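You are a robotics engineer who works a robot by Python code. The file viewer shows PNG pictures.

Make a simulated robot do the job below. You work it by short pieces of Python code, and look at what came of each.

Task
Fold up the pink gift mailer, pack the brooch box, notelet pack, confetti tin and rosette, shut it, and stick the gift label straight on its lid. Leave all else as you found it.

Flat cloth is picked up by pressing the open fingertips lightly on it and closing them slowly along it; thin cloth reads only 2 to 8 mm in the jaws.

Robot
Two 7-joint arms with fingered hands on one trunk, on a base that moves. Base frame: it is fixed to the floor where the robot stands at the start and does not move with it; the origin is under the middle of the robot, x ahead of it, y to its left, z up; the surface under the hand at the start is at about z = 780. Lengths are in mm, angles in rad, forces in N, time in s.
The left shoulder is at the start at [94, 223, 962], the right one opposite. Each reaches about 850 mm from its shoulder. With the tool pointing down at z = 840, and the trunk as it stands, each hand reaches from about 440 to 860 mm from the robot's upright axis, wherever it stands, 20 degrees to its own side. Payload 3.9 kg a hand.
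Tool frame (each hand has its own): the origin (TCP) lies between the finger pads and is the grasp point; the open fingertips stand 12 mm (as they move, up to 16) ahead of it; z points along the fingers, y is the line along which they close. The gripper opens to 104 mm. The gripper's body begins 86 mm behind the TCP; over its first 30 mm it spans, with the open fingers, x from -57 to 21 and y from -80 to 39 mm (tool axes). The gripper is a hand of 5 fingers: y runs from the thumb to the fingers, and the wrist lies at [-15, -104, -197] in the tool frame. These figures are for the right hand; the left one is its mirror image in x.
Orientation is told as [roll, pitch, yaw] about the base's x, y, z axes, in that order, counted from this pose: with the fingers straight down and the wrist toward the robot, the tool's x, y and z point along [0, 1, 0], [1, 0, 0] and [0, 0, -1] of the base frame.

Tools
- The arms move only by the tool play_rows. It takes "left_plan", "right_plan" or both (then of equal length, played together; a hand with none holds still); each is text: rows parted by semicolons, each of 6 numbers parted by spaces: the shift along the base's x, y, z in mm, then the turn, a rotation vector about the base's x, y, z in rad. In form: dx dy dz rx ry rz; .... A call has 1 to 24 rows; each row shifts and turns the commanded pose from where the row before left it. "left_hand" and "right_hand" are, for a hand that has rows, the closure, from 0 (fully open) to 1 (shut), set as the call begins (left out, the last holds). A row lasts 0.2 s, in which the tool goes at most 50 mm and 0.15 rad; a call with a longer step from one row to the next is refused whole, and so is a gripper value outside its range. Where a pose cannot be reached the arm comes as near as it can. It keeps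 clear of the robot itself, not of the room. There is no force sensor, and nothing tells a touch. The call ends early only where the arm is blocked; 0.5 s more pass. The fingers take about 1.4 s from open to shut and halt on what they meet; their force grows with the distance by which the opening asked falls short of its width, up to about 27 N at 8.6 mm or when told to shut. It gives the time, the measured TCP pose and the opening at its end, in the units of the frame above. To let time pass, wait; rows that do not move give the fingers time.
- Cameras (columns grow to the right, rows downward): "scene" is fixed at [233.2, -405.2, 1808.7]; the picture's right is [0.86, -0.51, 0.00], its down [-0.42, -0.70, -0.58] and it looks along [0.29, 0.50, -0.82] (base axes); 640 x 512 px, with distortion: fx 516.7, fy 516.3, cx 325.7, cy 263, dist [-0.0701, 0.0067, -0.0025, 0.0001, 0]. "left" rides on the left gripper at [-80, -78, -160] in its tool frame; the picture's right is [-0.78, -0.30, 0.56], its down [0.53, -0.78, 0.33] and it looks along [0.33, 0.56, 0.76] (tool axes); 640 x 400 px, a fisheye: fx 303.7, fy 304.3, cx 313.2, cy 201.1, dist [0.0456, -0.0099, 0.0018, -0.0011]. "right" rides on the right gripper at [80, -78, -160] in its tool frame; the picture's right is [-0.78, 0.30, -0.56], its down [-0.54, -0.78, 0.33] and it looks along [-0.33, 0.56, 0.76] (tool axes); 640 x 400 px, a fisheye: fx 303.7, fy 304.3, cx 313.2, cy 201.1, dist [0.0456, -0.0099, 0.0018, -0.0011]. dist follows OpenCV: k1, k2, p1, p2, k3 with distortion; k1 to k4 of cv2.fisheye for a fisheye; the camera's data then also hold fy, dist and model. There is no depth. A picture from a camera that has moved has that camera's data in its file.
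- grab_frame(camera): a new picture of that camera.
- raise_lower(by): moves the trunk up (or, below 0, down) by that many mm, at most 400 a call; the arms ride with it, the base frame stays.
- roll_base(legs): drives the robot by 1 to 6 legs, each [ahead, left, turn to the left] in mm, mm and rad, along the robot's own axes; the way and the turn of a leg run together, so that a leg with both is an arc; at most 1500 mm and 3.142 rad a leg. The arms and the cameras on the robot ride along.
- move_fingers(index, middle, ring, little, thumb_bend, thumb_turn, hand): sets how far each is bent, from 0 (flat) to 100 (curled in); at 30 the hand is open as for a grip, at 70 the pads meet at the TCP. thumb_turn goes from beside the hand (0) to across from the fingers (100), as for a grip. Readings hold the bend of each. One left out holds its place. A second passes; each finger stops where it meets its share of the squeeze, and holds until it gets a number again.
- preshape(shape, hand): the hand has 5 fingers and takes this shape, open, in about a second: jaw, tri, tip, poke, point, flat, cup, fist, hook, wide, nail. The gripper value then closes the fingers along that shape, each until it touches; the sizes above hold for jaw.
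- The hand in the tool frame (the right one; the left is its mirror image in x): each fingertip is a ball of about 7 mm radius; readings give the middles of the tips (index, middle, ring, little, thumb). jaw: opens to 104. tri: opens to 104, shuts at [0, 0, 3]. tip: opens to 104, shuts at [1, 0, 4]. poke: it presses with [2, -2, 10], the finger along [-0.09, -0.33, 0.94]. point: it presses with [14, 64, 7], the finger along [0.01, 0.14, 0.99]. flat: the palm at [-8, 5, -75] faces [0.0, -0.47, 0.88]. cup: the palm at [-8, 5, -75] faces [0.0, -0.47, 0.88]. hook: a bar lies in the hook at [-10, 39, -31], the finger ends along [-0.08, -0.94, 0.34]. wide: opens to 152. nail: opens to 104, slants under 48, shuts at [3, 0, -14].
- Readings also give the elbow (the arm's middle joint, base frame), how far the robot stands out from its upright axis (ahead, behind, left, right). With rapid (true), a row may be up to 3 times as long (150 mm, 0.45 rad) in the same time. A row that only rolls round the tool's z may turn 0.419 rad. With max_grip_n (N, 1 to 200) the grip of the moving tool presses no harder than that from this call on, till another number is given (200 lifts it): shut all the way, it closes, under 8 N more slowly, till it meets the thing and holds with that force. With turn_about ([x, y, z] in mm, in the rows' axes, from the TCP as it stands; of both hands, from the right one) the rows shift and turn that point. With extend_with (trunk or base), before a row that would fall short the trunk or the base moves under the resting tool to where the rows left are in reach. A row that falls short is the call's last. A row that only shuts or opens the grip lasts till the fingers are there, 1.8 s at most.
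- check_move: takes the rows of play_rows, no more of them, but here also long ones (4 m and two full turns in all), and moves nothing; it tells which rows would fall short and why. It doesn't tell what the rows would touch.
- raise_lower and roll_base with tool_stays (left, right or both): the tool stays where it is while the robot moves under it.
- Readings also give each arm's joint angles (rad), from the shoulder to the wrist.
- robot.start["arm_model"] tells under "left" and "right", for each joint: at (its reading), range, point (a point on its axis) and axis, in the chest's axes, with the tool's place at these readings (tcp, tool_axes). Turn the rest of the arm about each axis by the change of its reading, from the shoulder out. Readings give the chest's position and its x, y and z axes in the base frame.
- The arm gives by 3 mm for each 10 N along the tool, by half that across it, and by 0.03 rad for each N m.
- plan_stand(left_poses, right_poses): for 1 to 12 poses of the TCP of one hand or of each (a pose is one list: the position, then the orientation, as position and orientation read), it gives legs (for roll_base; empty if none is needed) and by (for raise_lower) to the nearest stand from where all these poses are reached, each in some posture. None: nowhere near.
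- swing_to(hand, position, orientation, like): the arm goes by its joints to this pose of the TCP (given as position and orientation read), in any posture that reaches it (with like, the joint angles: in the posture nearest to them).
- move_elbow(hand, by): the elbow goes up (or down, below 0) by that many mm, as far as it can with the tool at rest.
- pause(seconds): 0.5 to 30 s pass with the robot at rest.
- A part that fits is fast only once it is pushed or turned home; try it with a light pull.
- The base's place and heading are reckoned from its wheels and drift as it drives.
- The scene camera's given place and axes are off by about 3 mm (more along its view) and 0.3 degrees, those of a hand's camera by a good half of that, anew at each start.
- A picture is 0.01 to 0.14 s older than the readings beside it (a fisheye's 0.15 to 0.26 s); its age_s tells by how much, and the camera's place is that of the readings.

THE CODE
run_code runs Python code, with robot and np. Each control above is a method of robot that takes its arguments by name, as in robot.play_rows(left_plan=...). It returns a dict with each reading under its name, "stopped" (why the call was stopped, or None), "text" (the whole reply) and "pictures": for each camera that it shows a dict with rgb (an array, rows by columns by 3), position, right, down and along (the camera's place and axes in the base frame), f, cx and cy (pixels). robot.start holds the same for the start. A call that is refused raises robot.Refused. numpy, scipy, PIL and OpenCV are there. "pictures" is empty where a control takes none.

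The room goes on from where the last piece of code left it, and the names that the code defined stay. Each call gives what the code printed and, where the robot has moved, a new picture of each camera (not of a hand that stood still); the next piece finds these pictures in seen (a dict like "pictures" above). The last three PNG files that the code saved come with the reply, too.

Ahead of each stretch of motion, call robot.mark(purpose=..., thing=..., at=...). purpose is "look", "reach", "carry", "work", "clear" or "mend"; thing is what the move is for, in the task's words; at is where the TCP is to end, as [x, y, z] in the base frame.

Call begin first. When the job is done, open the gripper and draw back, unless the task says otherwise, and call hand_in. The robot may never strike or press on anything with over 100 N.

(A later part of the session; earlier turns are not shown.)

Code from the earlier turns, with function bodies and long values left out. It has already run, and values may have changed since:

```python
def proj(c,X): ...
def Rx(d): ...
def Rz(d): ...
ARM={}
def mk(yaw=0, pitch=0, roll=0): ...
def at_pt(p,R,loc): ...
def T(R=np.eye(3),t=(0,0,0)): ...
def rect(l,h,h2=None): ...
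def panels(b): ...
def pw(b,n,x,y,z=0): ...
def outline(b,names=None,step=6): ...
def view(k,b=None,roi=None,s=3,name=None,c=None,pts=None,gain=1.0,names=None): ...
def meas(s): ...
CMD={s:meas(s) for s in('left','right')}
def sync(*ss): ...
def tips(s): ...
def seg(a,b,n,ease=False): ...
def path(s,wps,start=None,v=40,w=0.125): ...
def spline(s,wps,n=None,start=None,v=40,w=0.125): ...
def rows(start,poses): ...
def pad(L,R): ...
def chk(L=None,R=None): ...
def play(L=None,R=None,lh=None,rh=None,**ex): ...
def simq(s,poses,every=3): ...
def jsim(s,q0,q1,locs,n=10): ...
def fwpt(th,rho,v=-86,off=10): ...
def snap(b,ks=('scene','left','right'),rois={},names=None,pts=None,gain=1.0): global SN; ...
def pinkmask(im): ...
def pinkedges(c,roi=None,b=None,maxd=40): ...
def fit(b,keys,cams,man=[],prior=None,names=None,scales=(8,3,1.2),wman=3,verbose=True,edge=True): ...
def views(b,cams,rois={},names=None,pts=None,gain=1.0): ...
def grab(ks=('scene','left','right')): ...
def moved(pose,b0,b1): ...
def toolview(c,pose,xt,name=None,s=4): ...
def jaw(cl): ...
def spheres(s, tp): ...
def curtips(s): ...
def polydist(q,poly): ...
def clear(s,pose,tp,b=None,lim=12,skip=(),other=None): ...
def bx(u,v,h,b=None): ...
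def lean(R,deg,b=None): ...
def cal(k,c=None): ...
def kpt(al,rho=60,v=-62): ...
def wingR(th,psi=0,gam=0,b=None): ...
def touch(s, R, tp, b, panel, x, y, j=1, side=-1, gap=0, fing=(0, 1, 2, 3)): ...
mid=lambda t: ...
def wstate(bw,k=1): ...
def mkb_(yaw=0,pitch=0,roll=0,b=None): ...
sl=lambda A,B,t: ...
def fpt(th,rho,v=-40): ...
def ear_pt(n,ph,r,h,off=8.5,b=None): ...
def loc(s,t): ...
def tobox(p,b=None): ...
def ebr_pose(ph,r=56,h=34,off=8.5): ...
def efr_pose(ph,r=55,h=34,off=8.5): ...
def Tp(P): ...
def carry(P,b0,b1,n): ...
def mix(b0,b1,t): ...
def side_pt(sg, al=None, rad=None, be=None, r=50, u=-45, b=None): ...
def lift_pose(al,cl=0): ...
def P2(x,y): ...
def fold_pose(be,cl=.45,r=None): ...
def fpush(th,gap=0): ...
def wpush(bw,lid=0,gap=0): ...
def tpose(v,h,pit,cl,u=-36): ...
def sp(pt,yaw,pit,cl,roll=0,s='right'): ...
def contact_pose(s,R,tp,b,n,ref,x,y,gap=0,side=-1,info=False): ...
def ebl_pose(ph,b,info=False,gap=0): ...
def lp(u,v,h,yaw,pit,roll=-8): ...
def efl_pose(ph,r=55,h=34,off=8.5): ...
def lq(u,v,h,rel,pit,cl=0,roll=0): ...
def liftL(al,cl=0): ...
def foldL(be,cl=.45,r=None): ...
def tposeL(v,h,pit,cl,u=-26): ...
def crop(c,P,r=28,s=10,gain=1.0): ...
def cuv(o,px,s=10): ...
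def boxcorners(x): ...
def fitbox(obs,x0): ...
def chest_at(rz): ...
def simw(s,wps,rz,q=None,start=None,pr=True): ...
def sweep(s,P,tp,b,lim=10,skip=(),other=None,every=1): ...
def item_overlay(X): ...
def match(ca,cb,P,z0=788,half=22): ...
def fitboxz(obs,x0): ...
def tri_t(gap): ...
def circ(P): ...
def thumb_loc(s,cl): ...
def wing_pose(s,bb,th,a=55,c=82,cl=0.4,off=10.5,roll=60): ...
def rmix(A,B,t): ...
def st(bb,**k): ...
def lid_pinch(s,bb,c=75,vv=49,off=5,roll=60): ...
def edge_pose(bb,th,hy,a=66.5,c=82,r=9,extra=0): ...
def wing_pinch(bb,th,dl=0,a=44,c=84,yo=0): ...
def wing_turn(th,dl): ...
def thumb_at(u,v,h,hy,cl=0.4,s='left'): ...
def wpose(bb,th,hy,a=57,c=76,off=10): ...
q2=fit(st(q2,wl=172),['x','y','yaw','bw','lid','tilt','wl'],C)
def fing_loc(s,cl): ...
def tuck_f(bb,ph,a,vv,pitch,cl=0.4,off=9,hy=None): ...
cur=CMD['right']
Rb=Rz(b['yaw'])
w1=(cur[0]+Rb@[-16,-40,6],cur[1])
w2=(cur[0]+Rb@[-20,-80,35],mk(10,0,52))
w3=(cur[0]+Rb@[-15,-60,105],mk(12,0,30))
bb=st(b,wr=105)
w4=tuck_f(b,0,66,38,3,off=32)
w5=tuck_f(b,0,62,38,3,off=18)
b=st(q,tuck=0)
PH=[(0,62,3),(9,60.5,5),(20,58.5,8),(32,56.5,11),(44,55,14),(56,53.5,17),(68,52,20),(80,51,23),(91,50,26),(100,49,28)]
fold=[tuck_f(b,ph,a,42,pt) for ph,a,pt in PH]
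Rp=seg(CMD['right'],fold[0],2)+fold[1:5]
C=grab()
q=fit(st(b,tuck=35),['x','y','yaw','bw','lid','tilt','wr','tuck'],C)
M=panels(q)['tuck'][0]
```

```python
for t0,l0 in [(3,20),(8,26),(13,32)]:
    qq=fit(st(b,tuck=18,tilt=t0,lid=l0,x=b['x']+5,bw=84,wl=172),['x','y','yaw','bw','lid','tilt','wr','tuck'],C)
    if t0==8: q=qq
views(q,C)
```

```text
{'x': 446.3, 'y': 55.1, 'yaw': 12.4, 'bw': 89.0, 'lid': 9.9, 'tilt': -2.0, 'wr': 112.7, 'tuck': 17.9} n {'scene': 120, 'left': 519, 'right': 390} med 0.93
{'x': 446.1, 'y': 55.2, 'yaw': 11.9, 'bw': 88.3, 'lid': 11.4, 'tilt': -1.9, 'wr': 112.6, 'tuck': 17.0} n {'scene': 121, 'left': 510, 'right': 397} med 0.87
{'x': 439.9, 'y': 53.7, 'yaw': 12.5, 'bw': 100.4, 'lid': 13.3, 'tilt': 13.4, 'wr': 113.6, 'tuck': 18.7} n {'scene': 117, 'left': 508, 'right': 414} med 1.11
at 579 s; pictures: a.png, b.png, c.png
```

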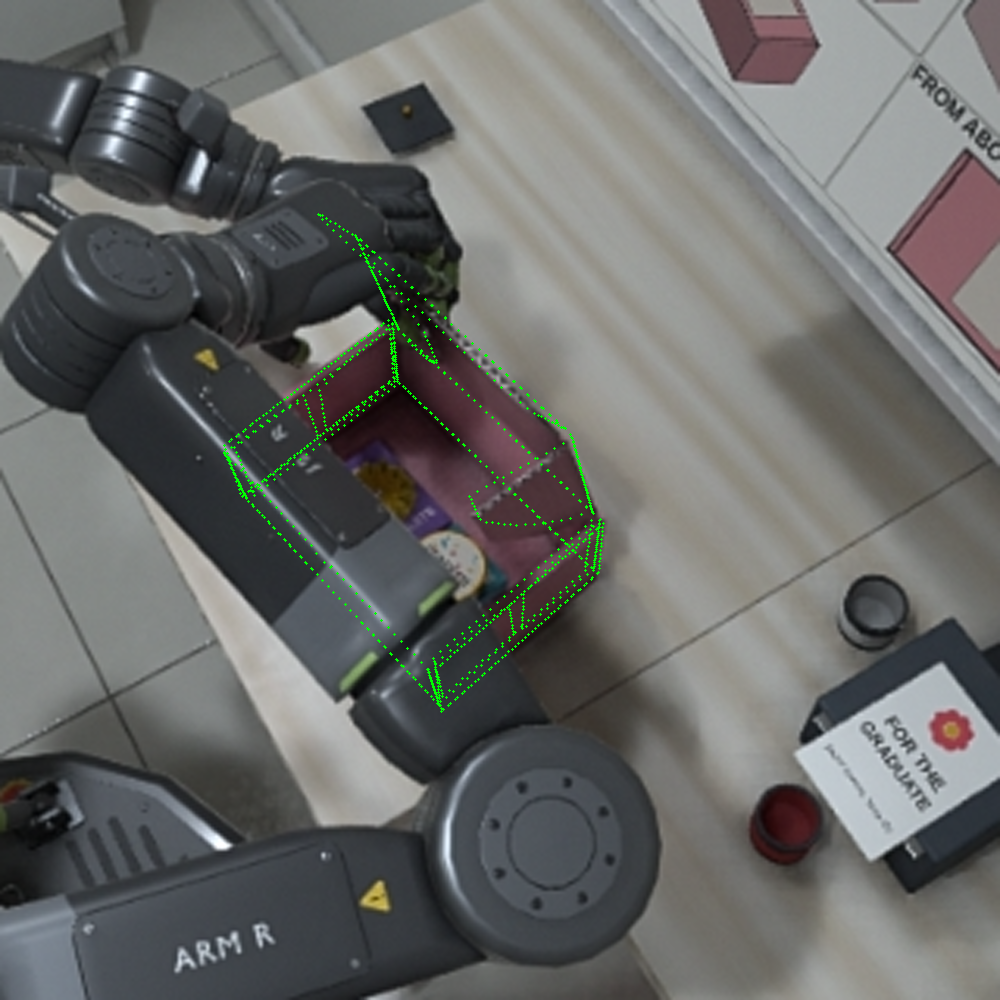

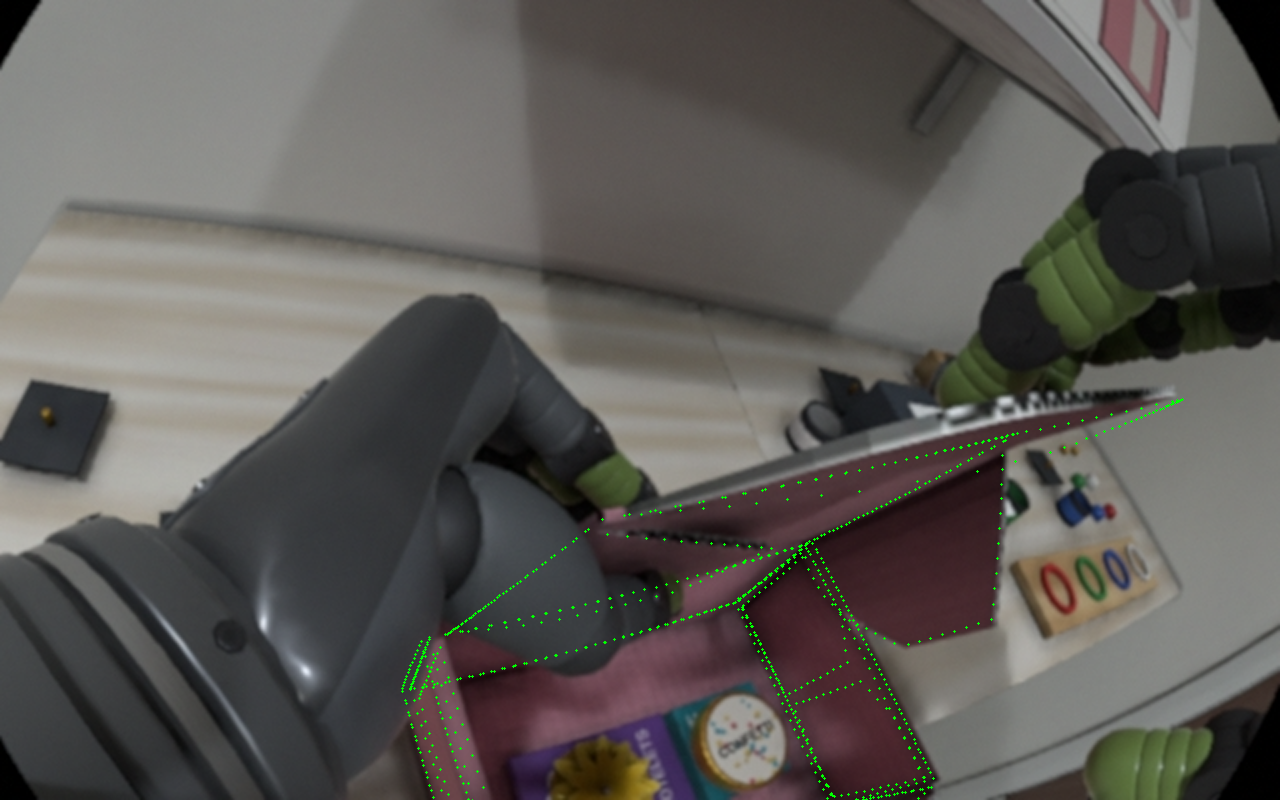

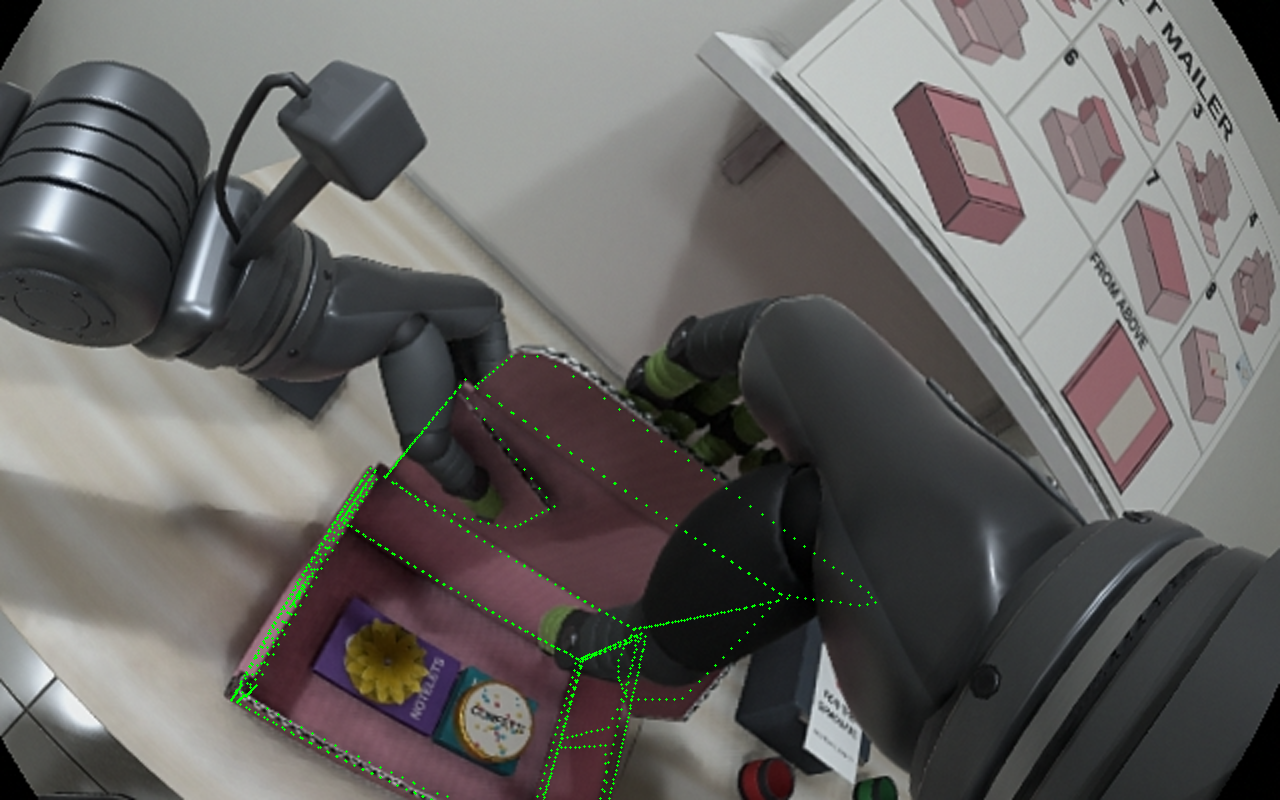

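```python
_pan0=panels
def panels(b):
    o=_pan0(b); rl=b.get('roll',0)
    if rl:
        piv=np.array([b['x'],b['y'],b['z']])+Rz(b['yaw'])@[0,-108*np.sign(rl),0]
        Rr=Rz(b['yaw'])@Rx(rl)@Rz(-b['yaw']); A=T(Rr,piv-Rr@piv)
        o={k:(A@M,p) for k,(M,p) in o.items()}
    return o
C=grab()
for t0,l0,r0 in [(3,20,0.5),(8,26,0.5),(6,22,3),(6,22,-3)]:
    qq=fit(st(b,tuck=18,tilt=t0,lid=l0,x=b['x']+8,bw=84,wl=172,roll=r0),['x','y','yaw','bw','lid','tilt','wr','tuck','roll','wl'],C)
    if t0==8: q=qq
views(None,C,gain=1.4)
```

```text
{'x': 442.4, 'y': 54.2, 'yaw': 12.1, 'bw': 87.7, 'lid': 14.1, 'tilt': 0.4, 'wr': 111.2, 'tuck': 17.1, 'roll': 0.0, 'wl': 172.3} n {'scene': 117, 'left': 504, 'right': 345} med 0.94
{'x': 447.5, 'y': 55.0, 'yaw': 11.9, 'bw': 91.7, 'lid': 10.2, 'tilt': 0.5, 'wr': 112.1, 'tuck': 16.4, 'roll': 0.0, 'wl': 179.8} n {'scene': 117, 'left': 514, 'right': 337} med 0.94
{'x': 445.4, 'y': 57.9, 'yaw': 11.9, 'bw': 79.4, 'lid': 24.2, 'tilt': -2.4, 'wr': 102.0, 'tuck': 15.0, 'roll': 2.4, 'wl': 173.0} n {'scene': 125, 'left': 438, 'right': 373} med 0.93
{'x': 443.4, 'y': 53.8, 'yaw': 11.8, 'bw': 87.1, 'lid': 14.8, 'tilt': -0.1, 'wr': 110.6, 'tuck': 15.6, 'roll': -0.0, 'wl': 179.9} n {'scene': 116, 'left': 500, 'right': 334} med 0.91
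at 579 s; pictures: a.png, b.png, c.png
```

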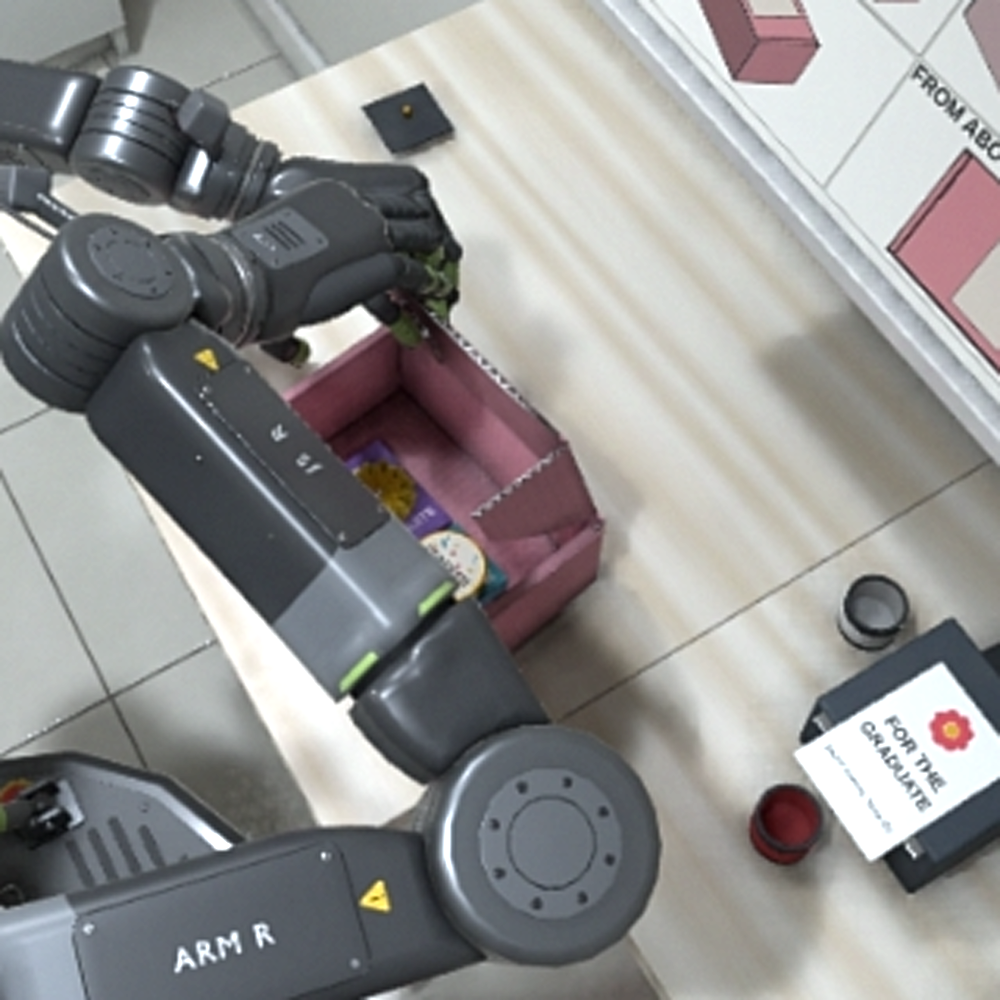

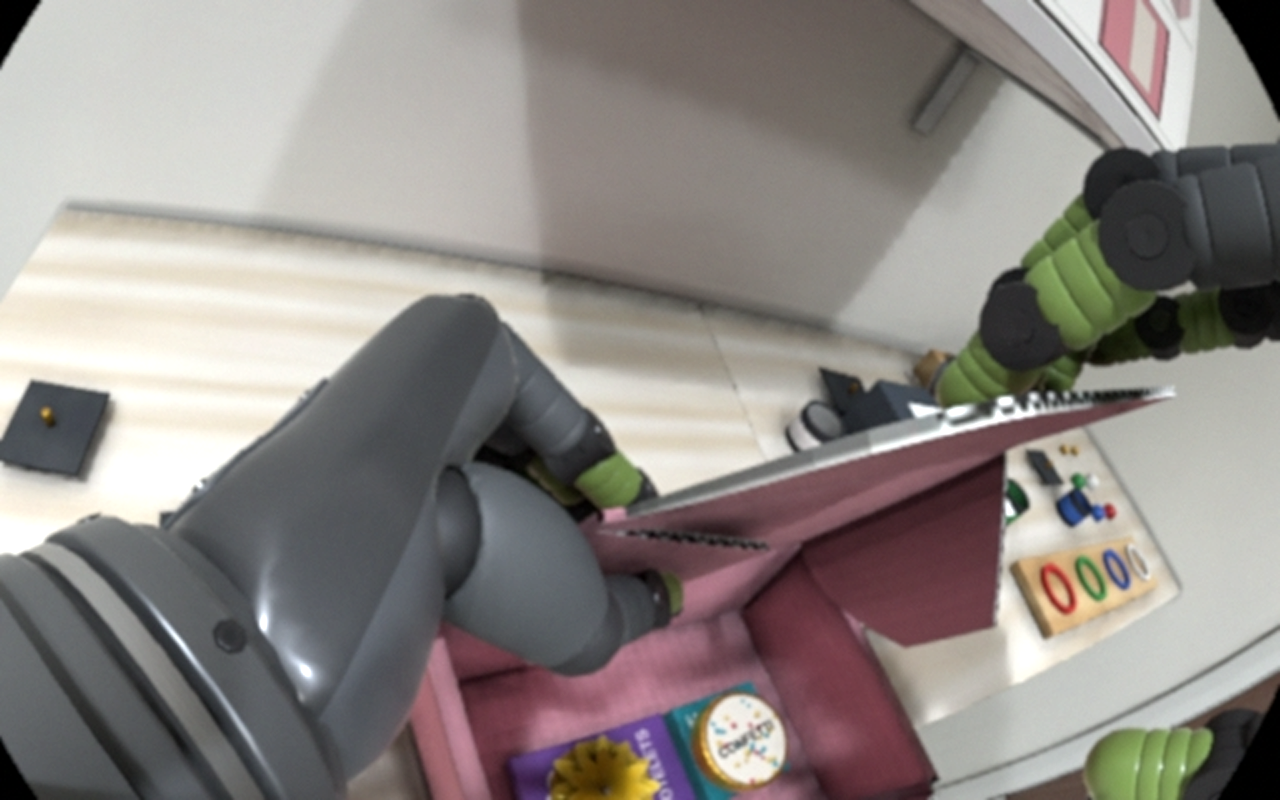

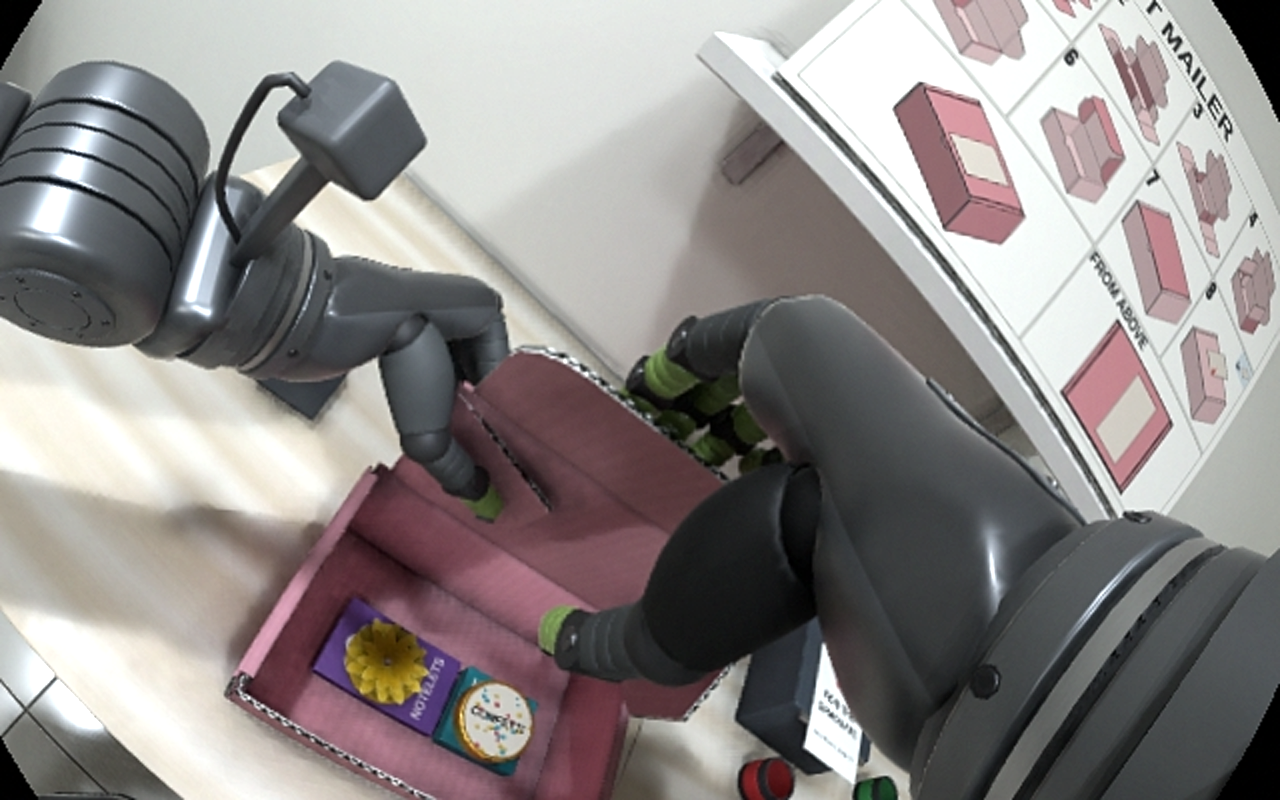

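```python
q=fit(st(b,tuck=18,tilt=0,lid=14,x=442,y=54,yaw=12,bw=87,wl=172,roll=0),['x','y','yaw','bw','lid','tilt','wr','tuck'],C)
M=panels(q)['tuck'][0]; print(((tips('right')-M[:3,3])@M[:3,:3]).round(1))
b=q
P0=tuck_f(b,b['tuck'],50,38,14,hy=15); print(P0[0],CMD['right'][0])
PH=[(26,49,16),(36,47.5,19),(46,46.5,22),(56,45.5,25)]
fold=[tuck_f(b,ph,a,38,pt,hy=14) for ph,a,pt in PH]
for (ph,a,pt),P in zip(PH,fold):
    print(ph,P[0].round(0),clear('right',P,jaw(0.4),st(b,tuck=ph),lim=20,other=(meas('left'),curtips('left'))))
chk(R=fold)
```

```text
{'x': 446.2, 'y': 55.5, 'yaw': 11.2, 'bw': 87.1, 'lid': 13.2, 'tilt': -2.2, 'wr': 112.2, 'tuck': 15.8} n {'scene': 119, 'left': 500, 'right': 360} med 0.75
[[ 50.4  46.5 -12.5]
 [ 50.3  28.9 -11.6]
 [ 52.4  11.3 -15. ]
 [ 63.   -3.7 -19.9]
 [ 68.7  33.9  63.6]]
[ 427.446   90.557 1039.325] [ 428.473   90.93  1038.985]
26 [ 420.   90. 1034.] tuck:iT -1,mT -1,rT 2,i 3
36 [ 414.   89. 1026.] tuck:iT -1,mT -1,rT 2,i 4
46 [ 410.   88. 1018.] tuck:iT -1,mT -1,rT 3,i 4
56 [ 406.   87. 1009.] tuck:mT -1,iT -1,rT 3,i 5
every row is in reach
right fingertips at the last pose, as now bent (base frame): [[442.0, 103.0, 1022.0], [445.0, 85.0, 1022.0], [447.0, 68.0, 1025.0], [448.0, 53.0, 1037.0], [374.0, 79.0, 989.0]]
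at 579 s; pictures: scene
```

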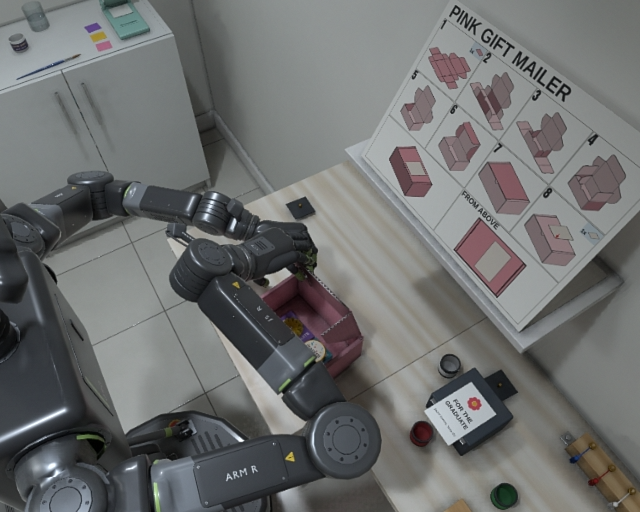

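```python
robot.mark(purpose='work',thing='tuck flap of the mailer',at=fold[-1][0].tolist())
r=play(R=fold)
C=grab()
for tk,ld,x0 in [(50,15,446),(38,20,452),(28,26,458)]:
    qq=fit(st(b,tuck=tk,lid=ld,x=x0),['x','y','yaw','bw','lid','tilt','wr','tuck'],C)
    M=panels(qq)['tuck'][0]; print(((tips('right')-M[:3,3])@M[:3,:3]).round(1)[:2])
    if tk==38: q=qq
views(q,C,gain=1.2)
```

```text
left at [505.1 115.4 936.5] err [1.6 1.6 0.5] [-0.1 -0.4 -0.5] gap 0.0 q [0.712, 0.84, -0.864, 1.991, 0.77, -0.583, 1.501]
right at [ 405.    86.7 1011.5] err [-1.2 -0.4  2.6] [ 0.5 -0.9 -0.1] gap 64.6 q [1.445, 0.286, -1.464, 2.307, 0.358, -1.81, 1.522]
{'x': 451.1, 'y': 58.8, 'yaw': 7.3, 'bw': 95.8, 'lid': 7.6, 'tilt': -1.1, 'wr': 108.5, 'tuck': 49.0} n {'scene': 216, 'left': 393, 'right': 494} med 0.81
[[ 43.5  43.2  -9.8]
 [ 42.4  26.3 -12.5]]
{'x': 452.3, 'y': 57.9, 'yaw': 7.1, 'bw': 76.1, 'lid': 36.7, 'tilt': -1.6, 'wr': 99.1, 'tuck': 29.5} n {'scene': 215, 'left': 402, 'right': 493} med 0.85
[[ 53.5  44.2  -7.3]
 [ 52.9  27.3 -10.1]]
{'x': 457.6, 'y': 58.9, 'yaw': 9.6, 'bw': 76.0, 'lid': 38.2, 'tilt': -2.8, 'wr': 96.0, 'tuck': 24.0} n {'scene': 214, 'left': 383, 'right': 480} med 1.12
[[ 52.6  44.4  -8.8]
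 [ 52.6  27.4 -11.2]]
at 581 s; pictures: scene, right, a.png, b.png, c.png
```

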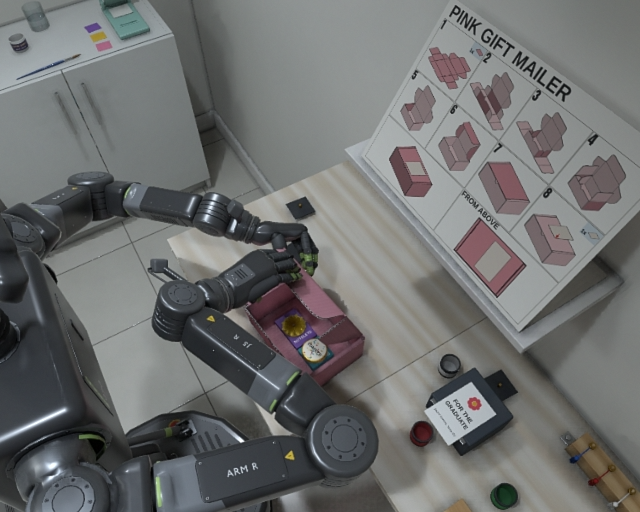

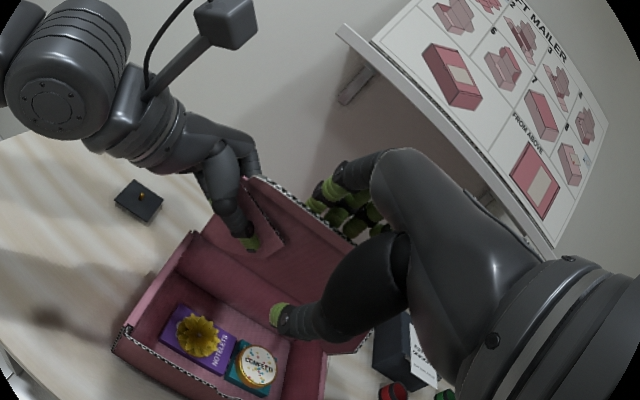

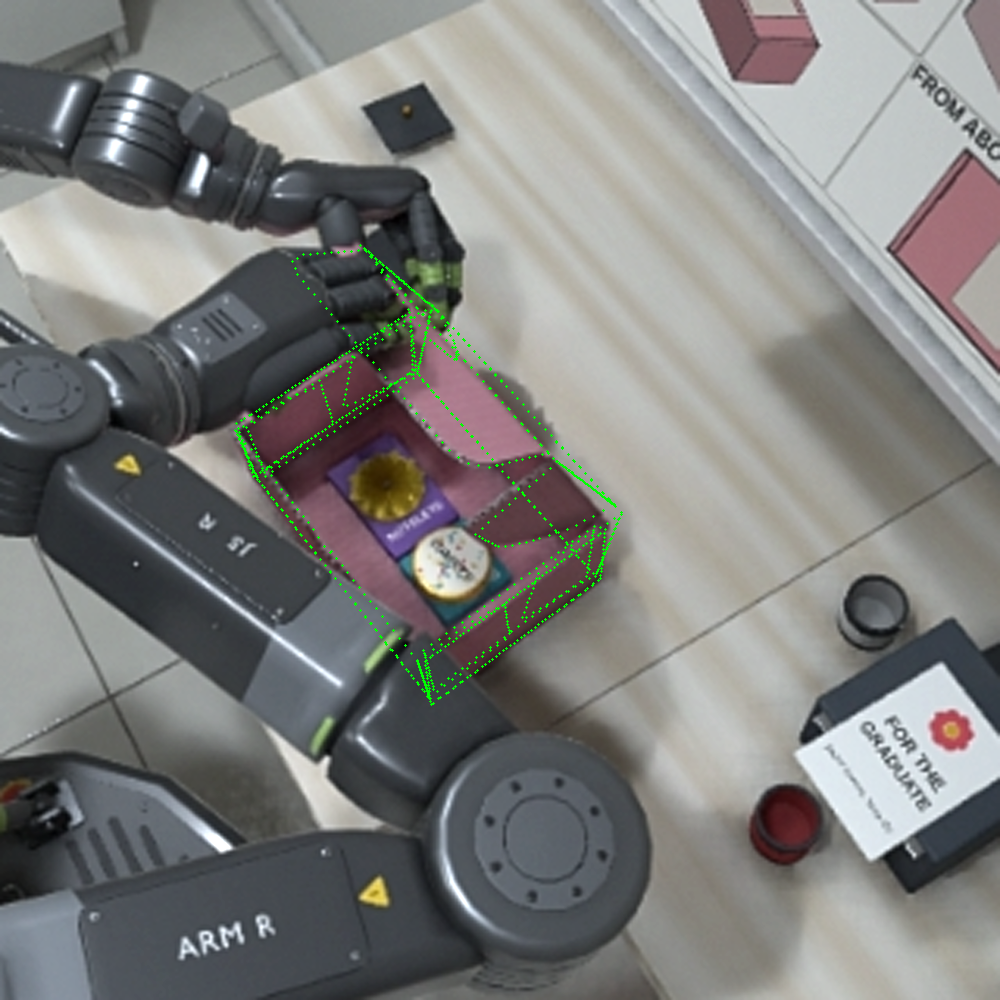

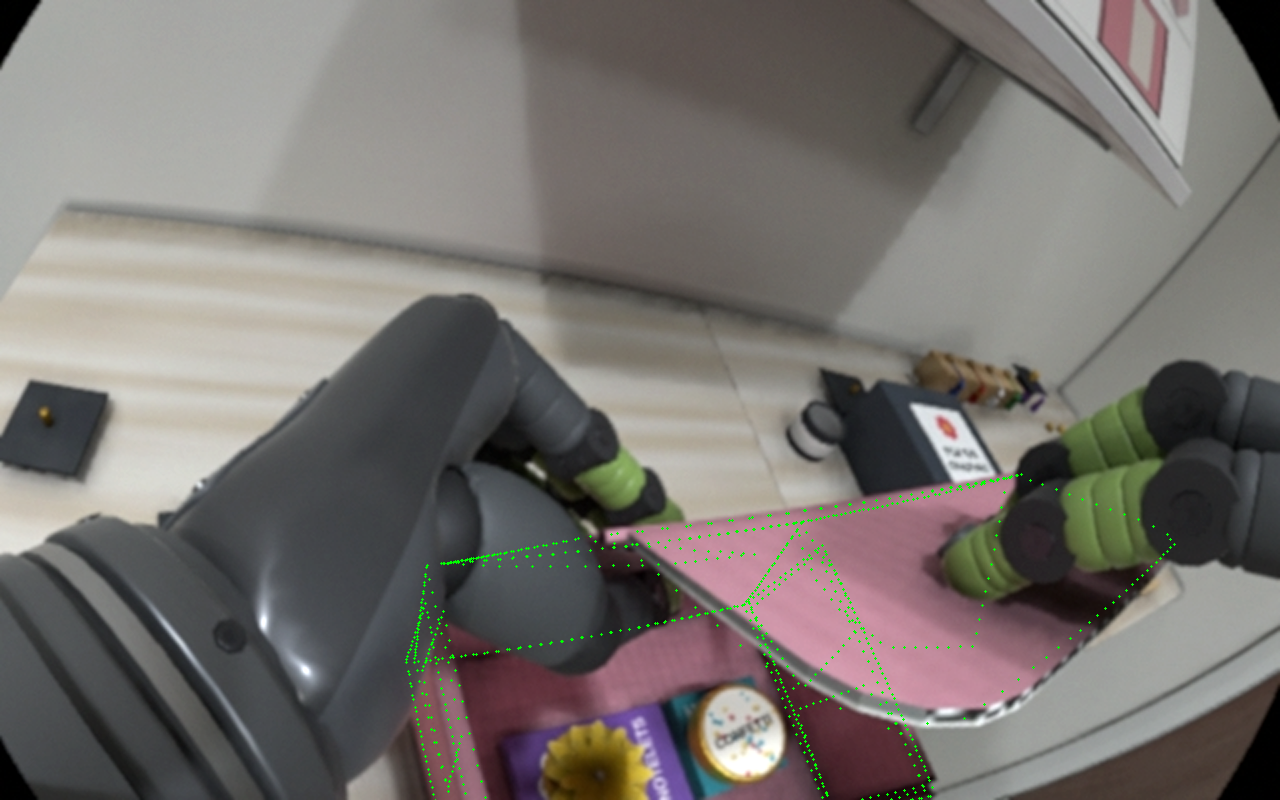

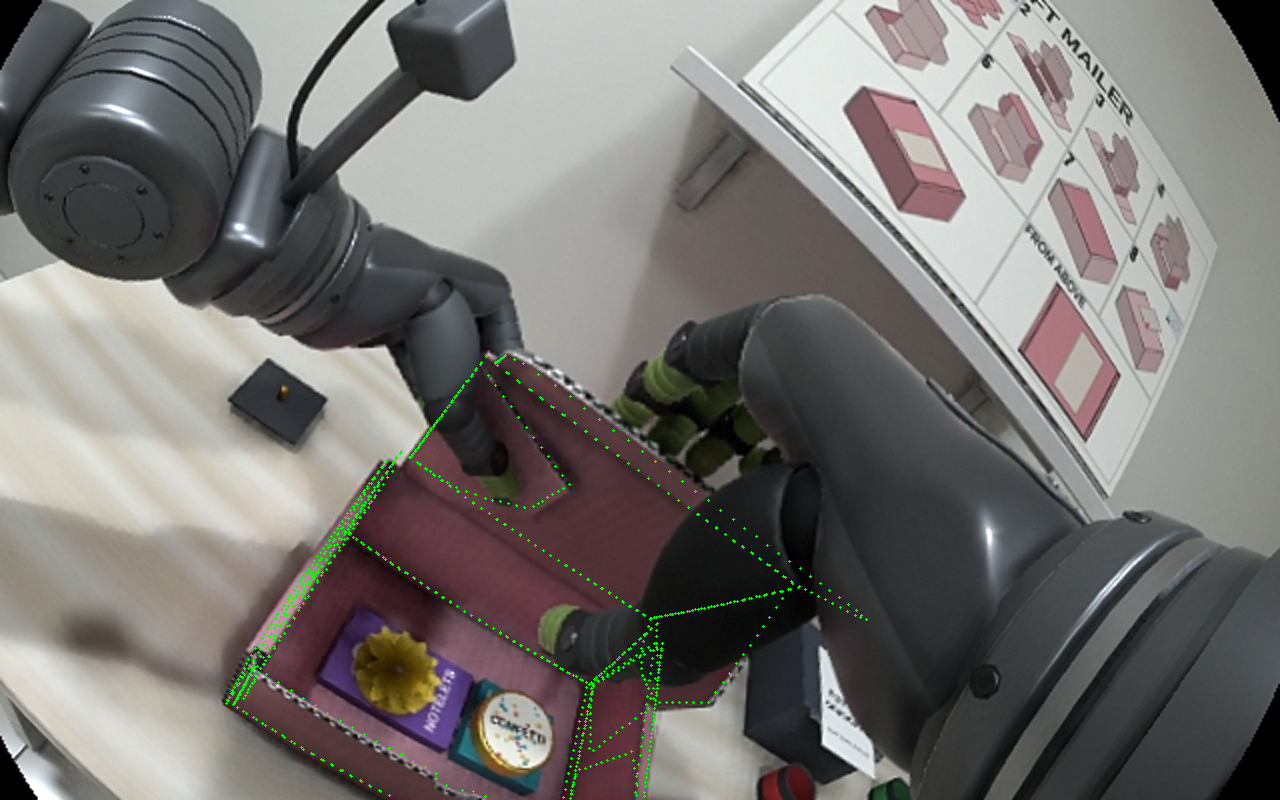

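```python
view('left',None,(270,210,620,390),4,'a.png',c=C['left'],gain=1.2)
view('right',None,(170,150,400,370),4,'b.png',c=C['right'],gain=1.8)
view('scene',None,(230,230,390,400),6,'c.png',c=C['scene'],gain=1.4)
```

```text
at 581 s; pictures: a.png, b.png, c.png
```

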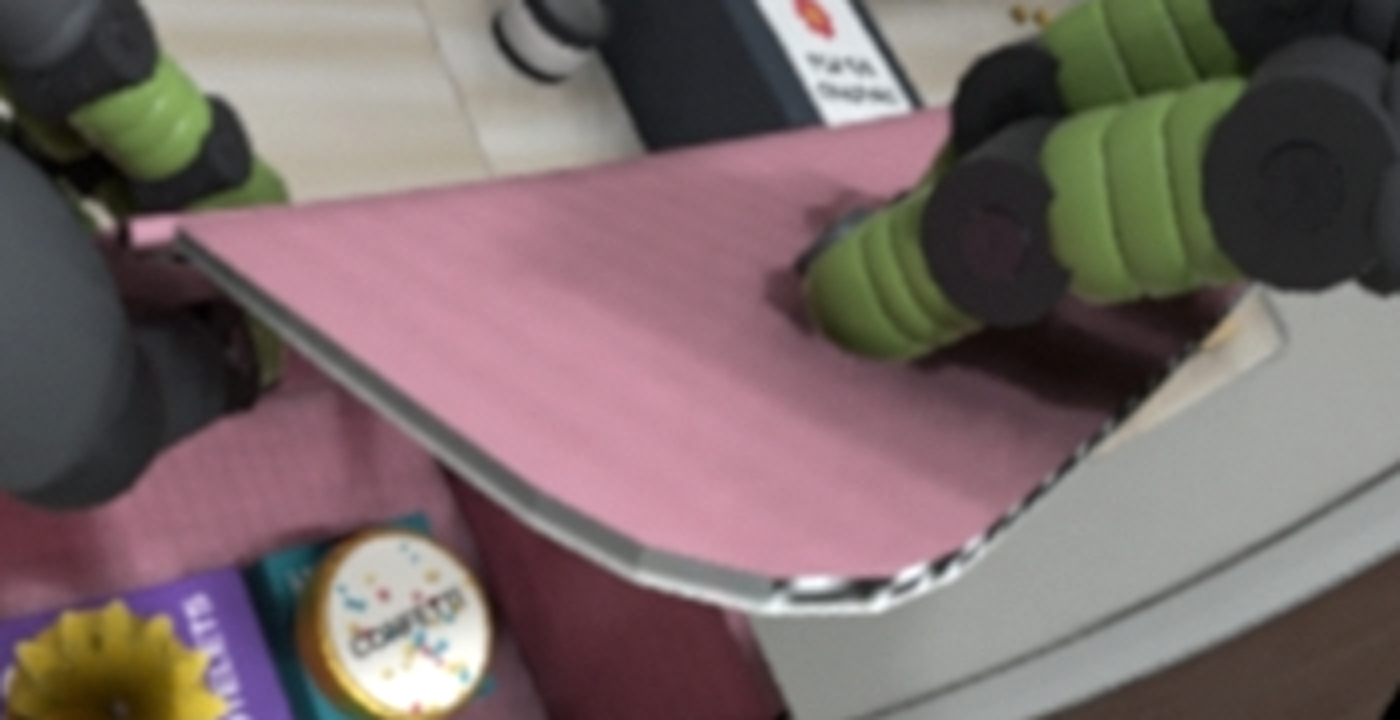

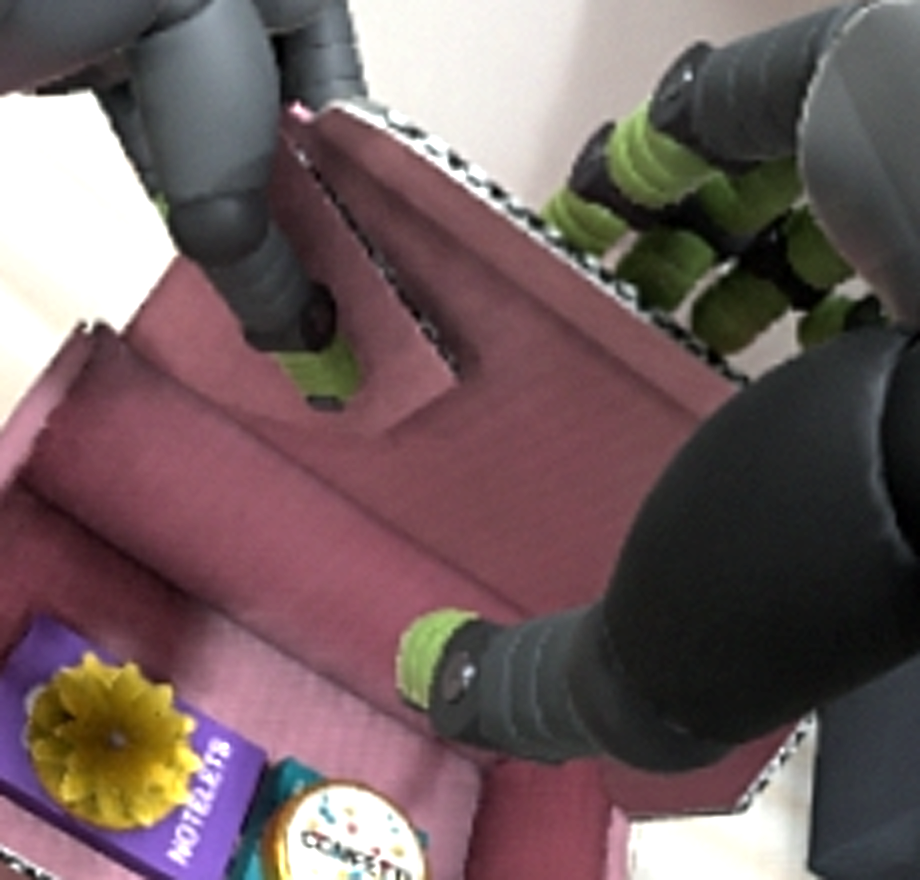

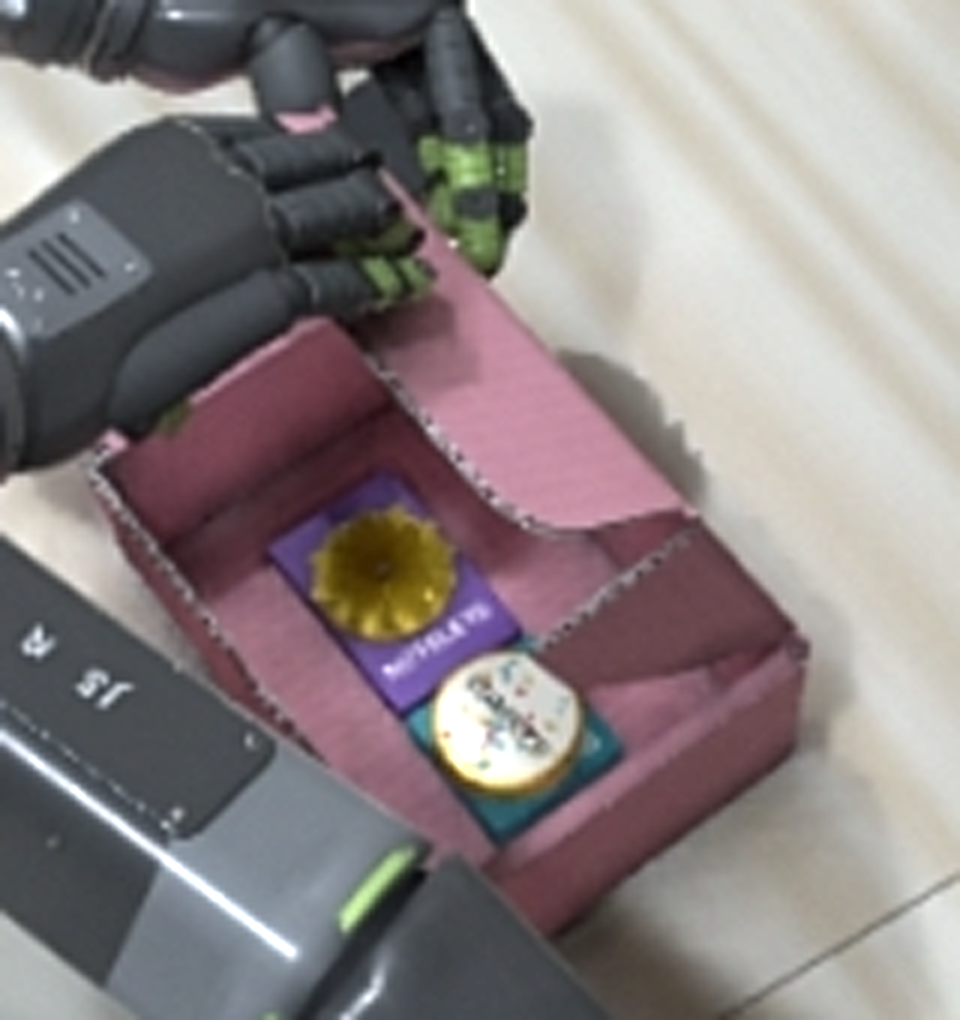

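```python
def cu(o,p,s): return np.array(o)+(np.array(p)+0.5)/s-0.5
Lo,Ro,So=(270,210),(170,150),(230,230)
man=[('left',cu(Lo,(130,232),4),'lid',(139.5,97.3)),('left',cu(Lo,(180,242),4),'tuck',(0,92.5)),('left',cu(Lo,(636,560),4),'tuck',(54,92.5)),('left',cu(Lo,(770,592),4),'tuck',(67,87)),
('right',cu(Ro,(296,110),4),'lid',(139.5,97.3)),('right',cu(Ro,(92,328),4),'bw',(78,104.3)),('right',cu(Ro,(460,380),4),'wl',(68.5,-109)),
('right',cu(Ro,(745,806),4),'wr',(68.5,66)),
('scene',cu(So,(697,515),6),'lid',(139.5,-97.3)),('scene',cu(So,(330,112),6),'lid',(139.5,97.3)),('scene',cu(So,(803,648),6),'bw',(78,-104.3)),('scene',cu(So,(98,462),6),'fw',(78,-104.3)),('scene',cu(So,(535,646),6),'wr',(68.5,109)),
('right',np.array([253,655])/2,'fw',(78,-104.3))]
K=['x','y','z','yaw','bw','lid','tilt','wr','tuck','wl','roll']
q=fit(st(b,tuck=42,lid=20,x=450,yaw=7,roll=0.5,tilt=0),K,C,man=man,edge=False,prior={'z':3,'tilt':4,'roll':3,'bw':5},scales=(3,))
for k,uv,n,l in man: print(k,n,l,(proj(C[k],pw(q,n,*l))-uv).round(1))
M=panels(q)['tuck'][0]; print(((tips('right')-M[:3,3])@M[:3,:3]).round(1)[:2])
M=panels(q)['lid'][0]; print(((tips('left')-M[:3,3])@M[:3,:3]).round(1))
views(q,C,gain=1.2)
```

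```text
{'x': 450.0, 'y': 53.2, 'z': 782.0, 'yaw': 8.7, 'bw': 89.7, 'lid': 21.0, 'tilt': 2.6, 'wr': 89.5, 'tuck': 33.9, 'wl': 167.0, 'roll': -1.2} n {} med 3.73
left lid (139.5, 97.3) [0.1 1.2]
left tuck (0, 92.5) [-1.3 -2.9]
left tuck (54, 92.5) [-9.6 -4.9]
left tuck (67, 87) [9.4 5.4]
right lid (139.5, 97.3) [ 0.7 -3.4]
right bw (78, 104.3) [2.3 1.8]
right wl (68.5, -109) [0.2 0.1]
right wr (68.5, 66) [-8.9  6.8]
scene lid (139.5, -97.3) [ 1.2 -2.7]
scene lid (139.5, 97.3) [-1.9 -1.5]
scene bw (78, -104.3) [ 0.6 -1.5]
scene fw (78, -104.3) [-0.3 -0.2]
scene wr (68.5, 109) [4.9 6.2]
right fw (78, -104.3) [7.1 4.1]
[[46.6 43.6 -1.1]
 [46.2 26.7 -3.3]]
[[ 81.2  45.7  -8.7]
 [ 65.7  52.7  -8.4]
 [ 51.9  64.5  -9.8]
 [ 44.5  81.6 -10.5]
 [ 76.3  50.5  11.2]]
at 581 s; pictures: a.png, b.png, c.png
```

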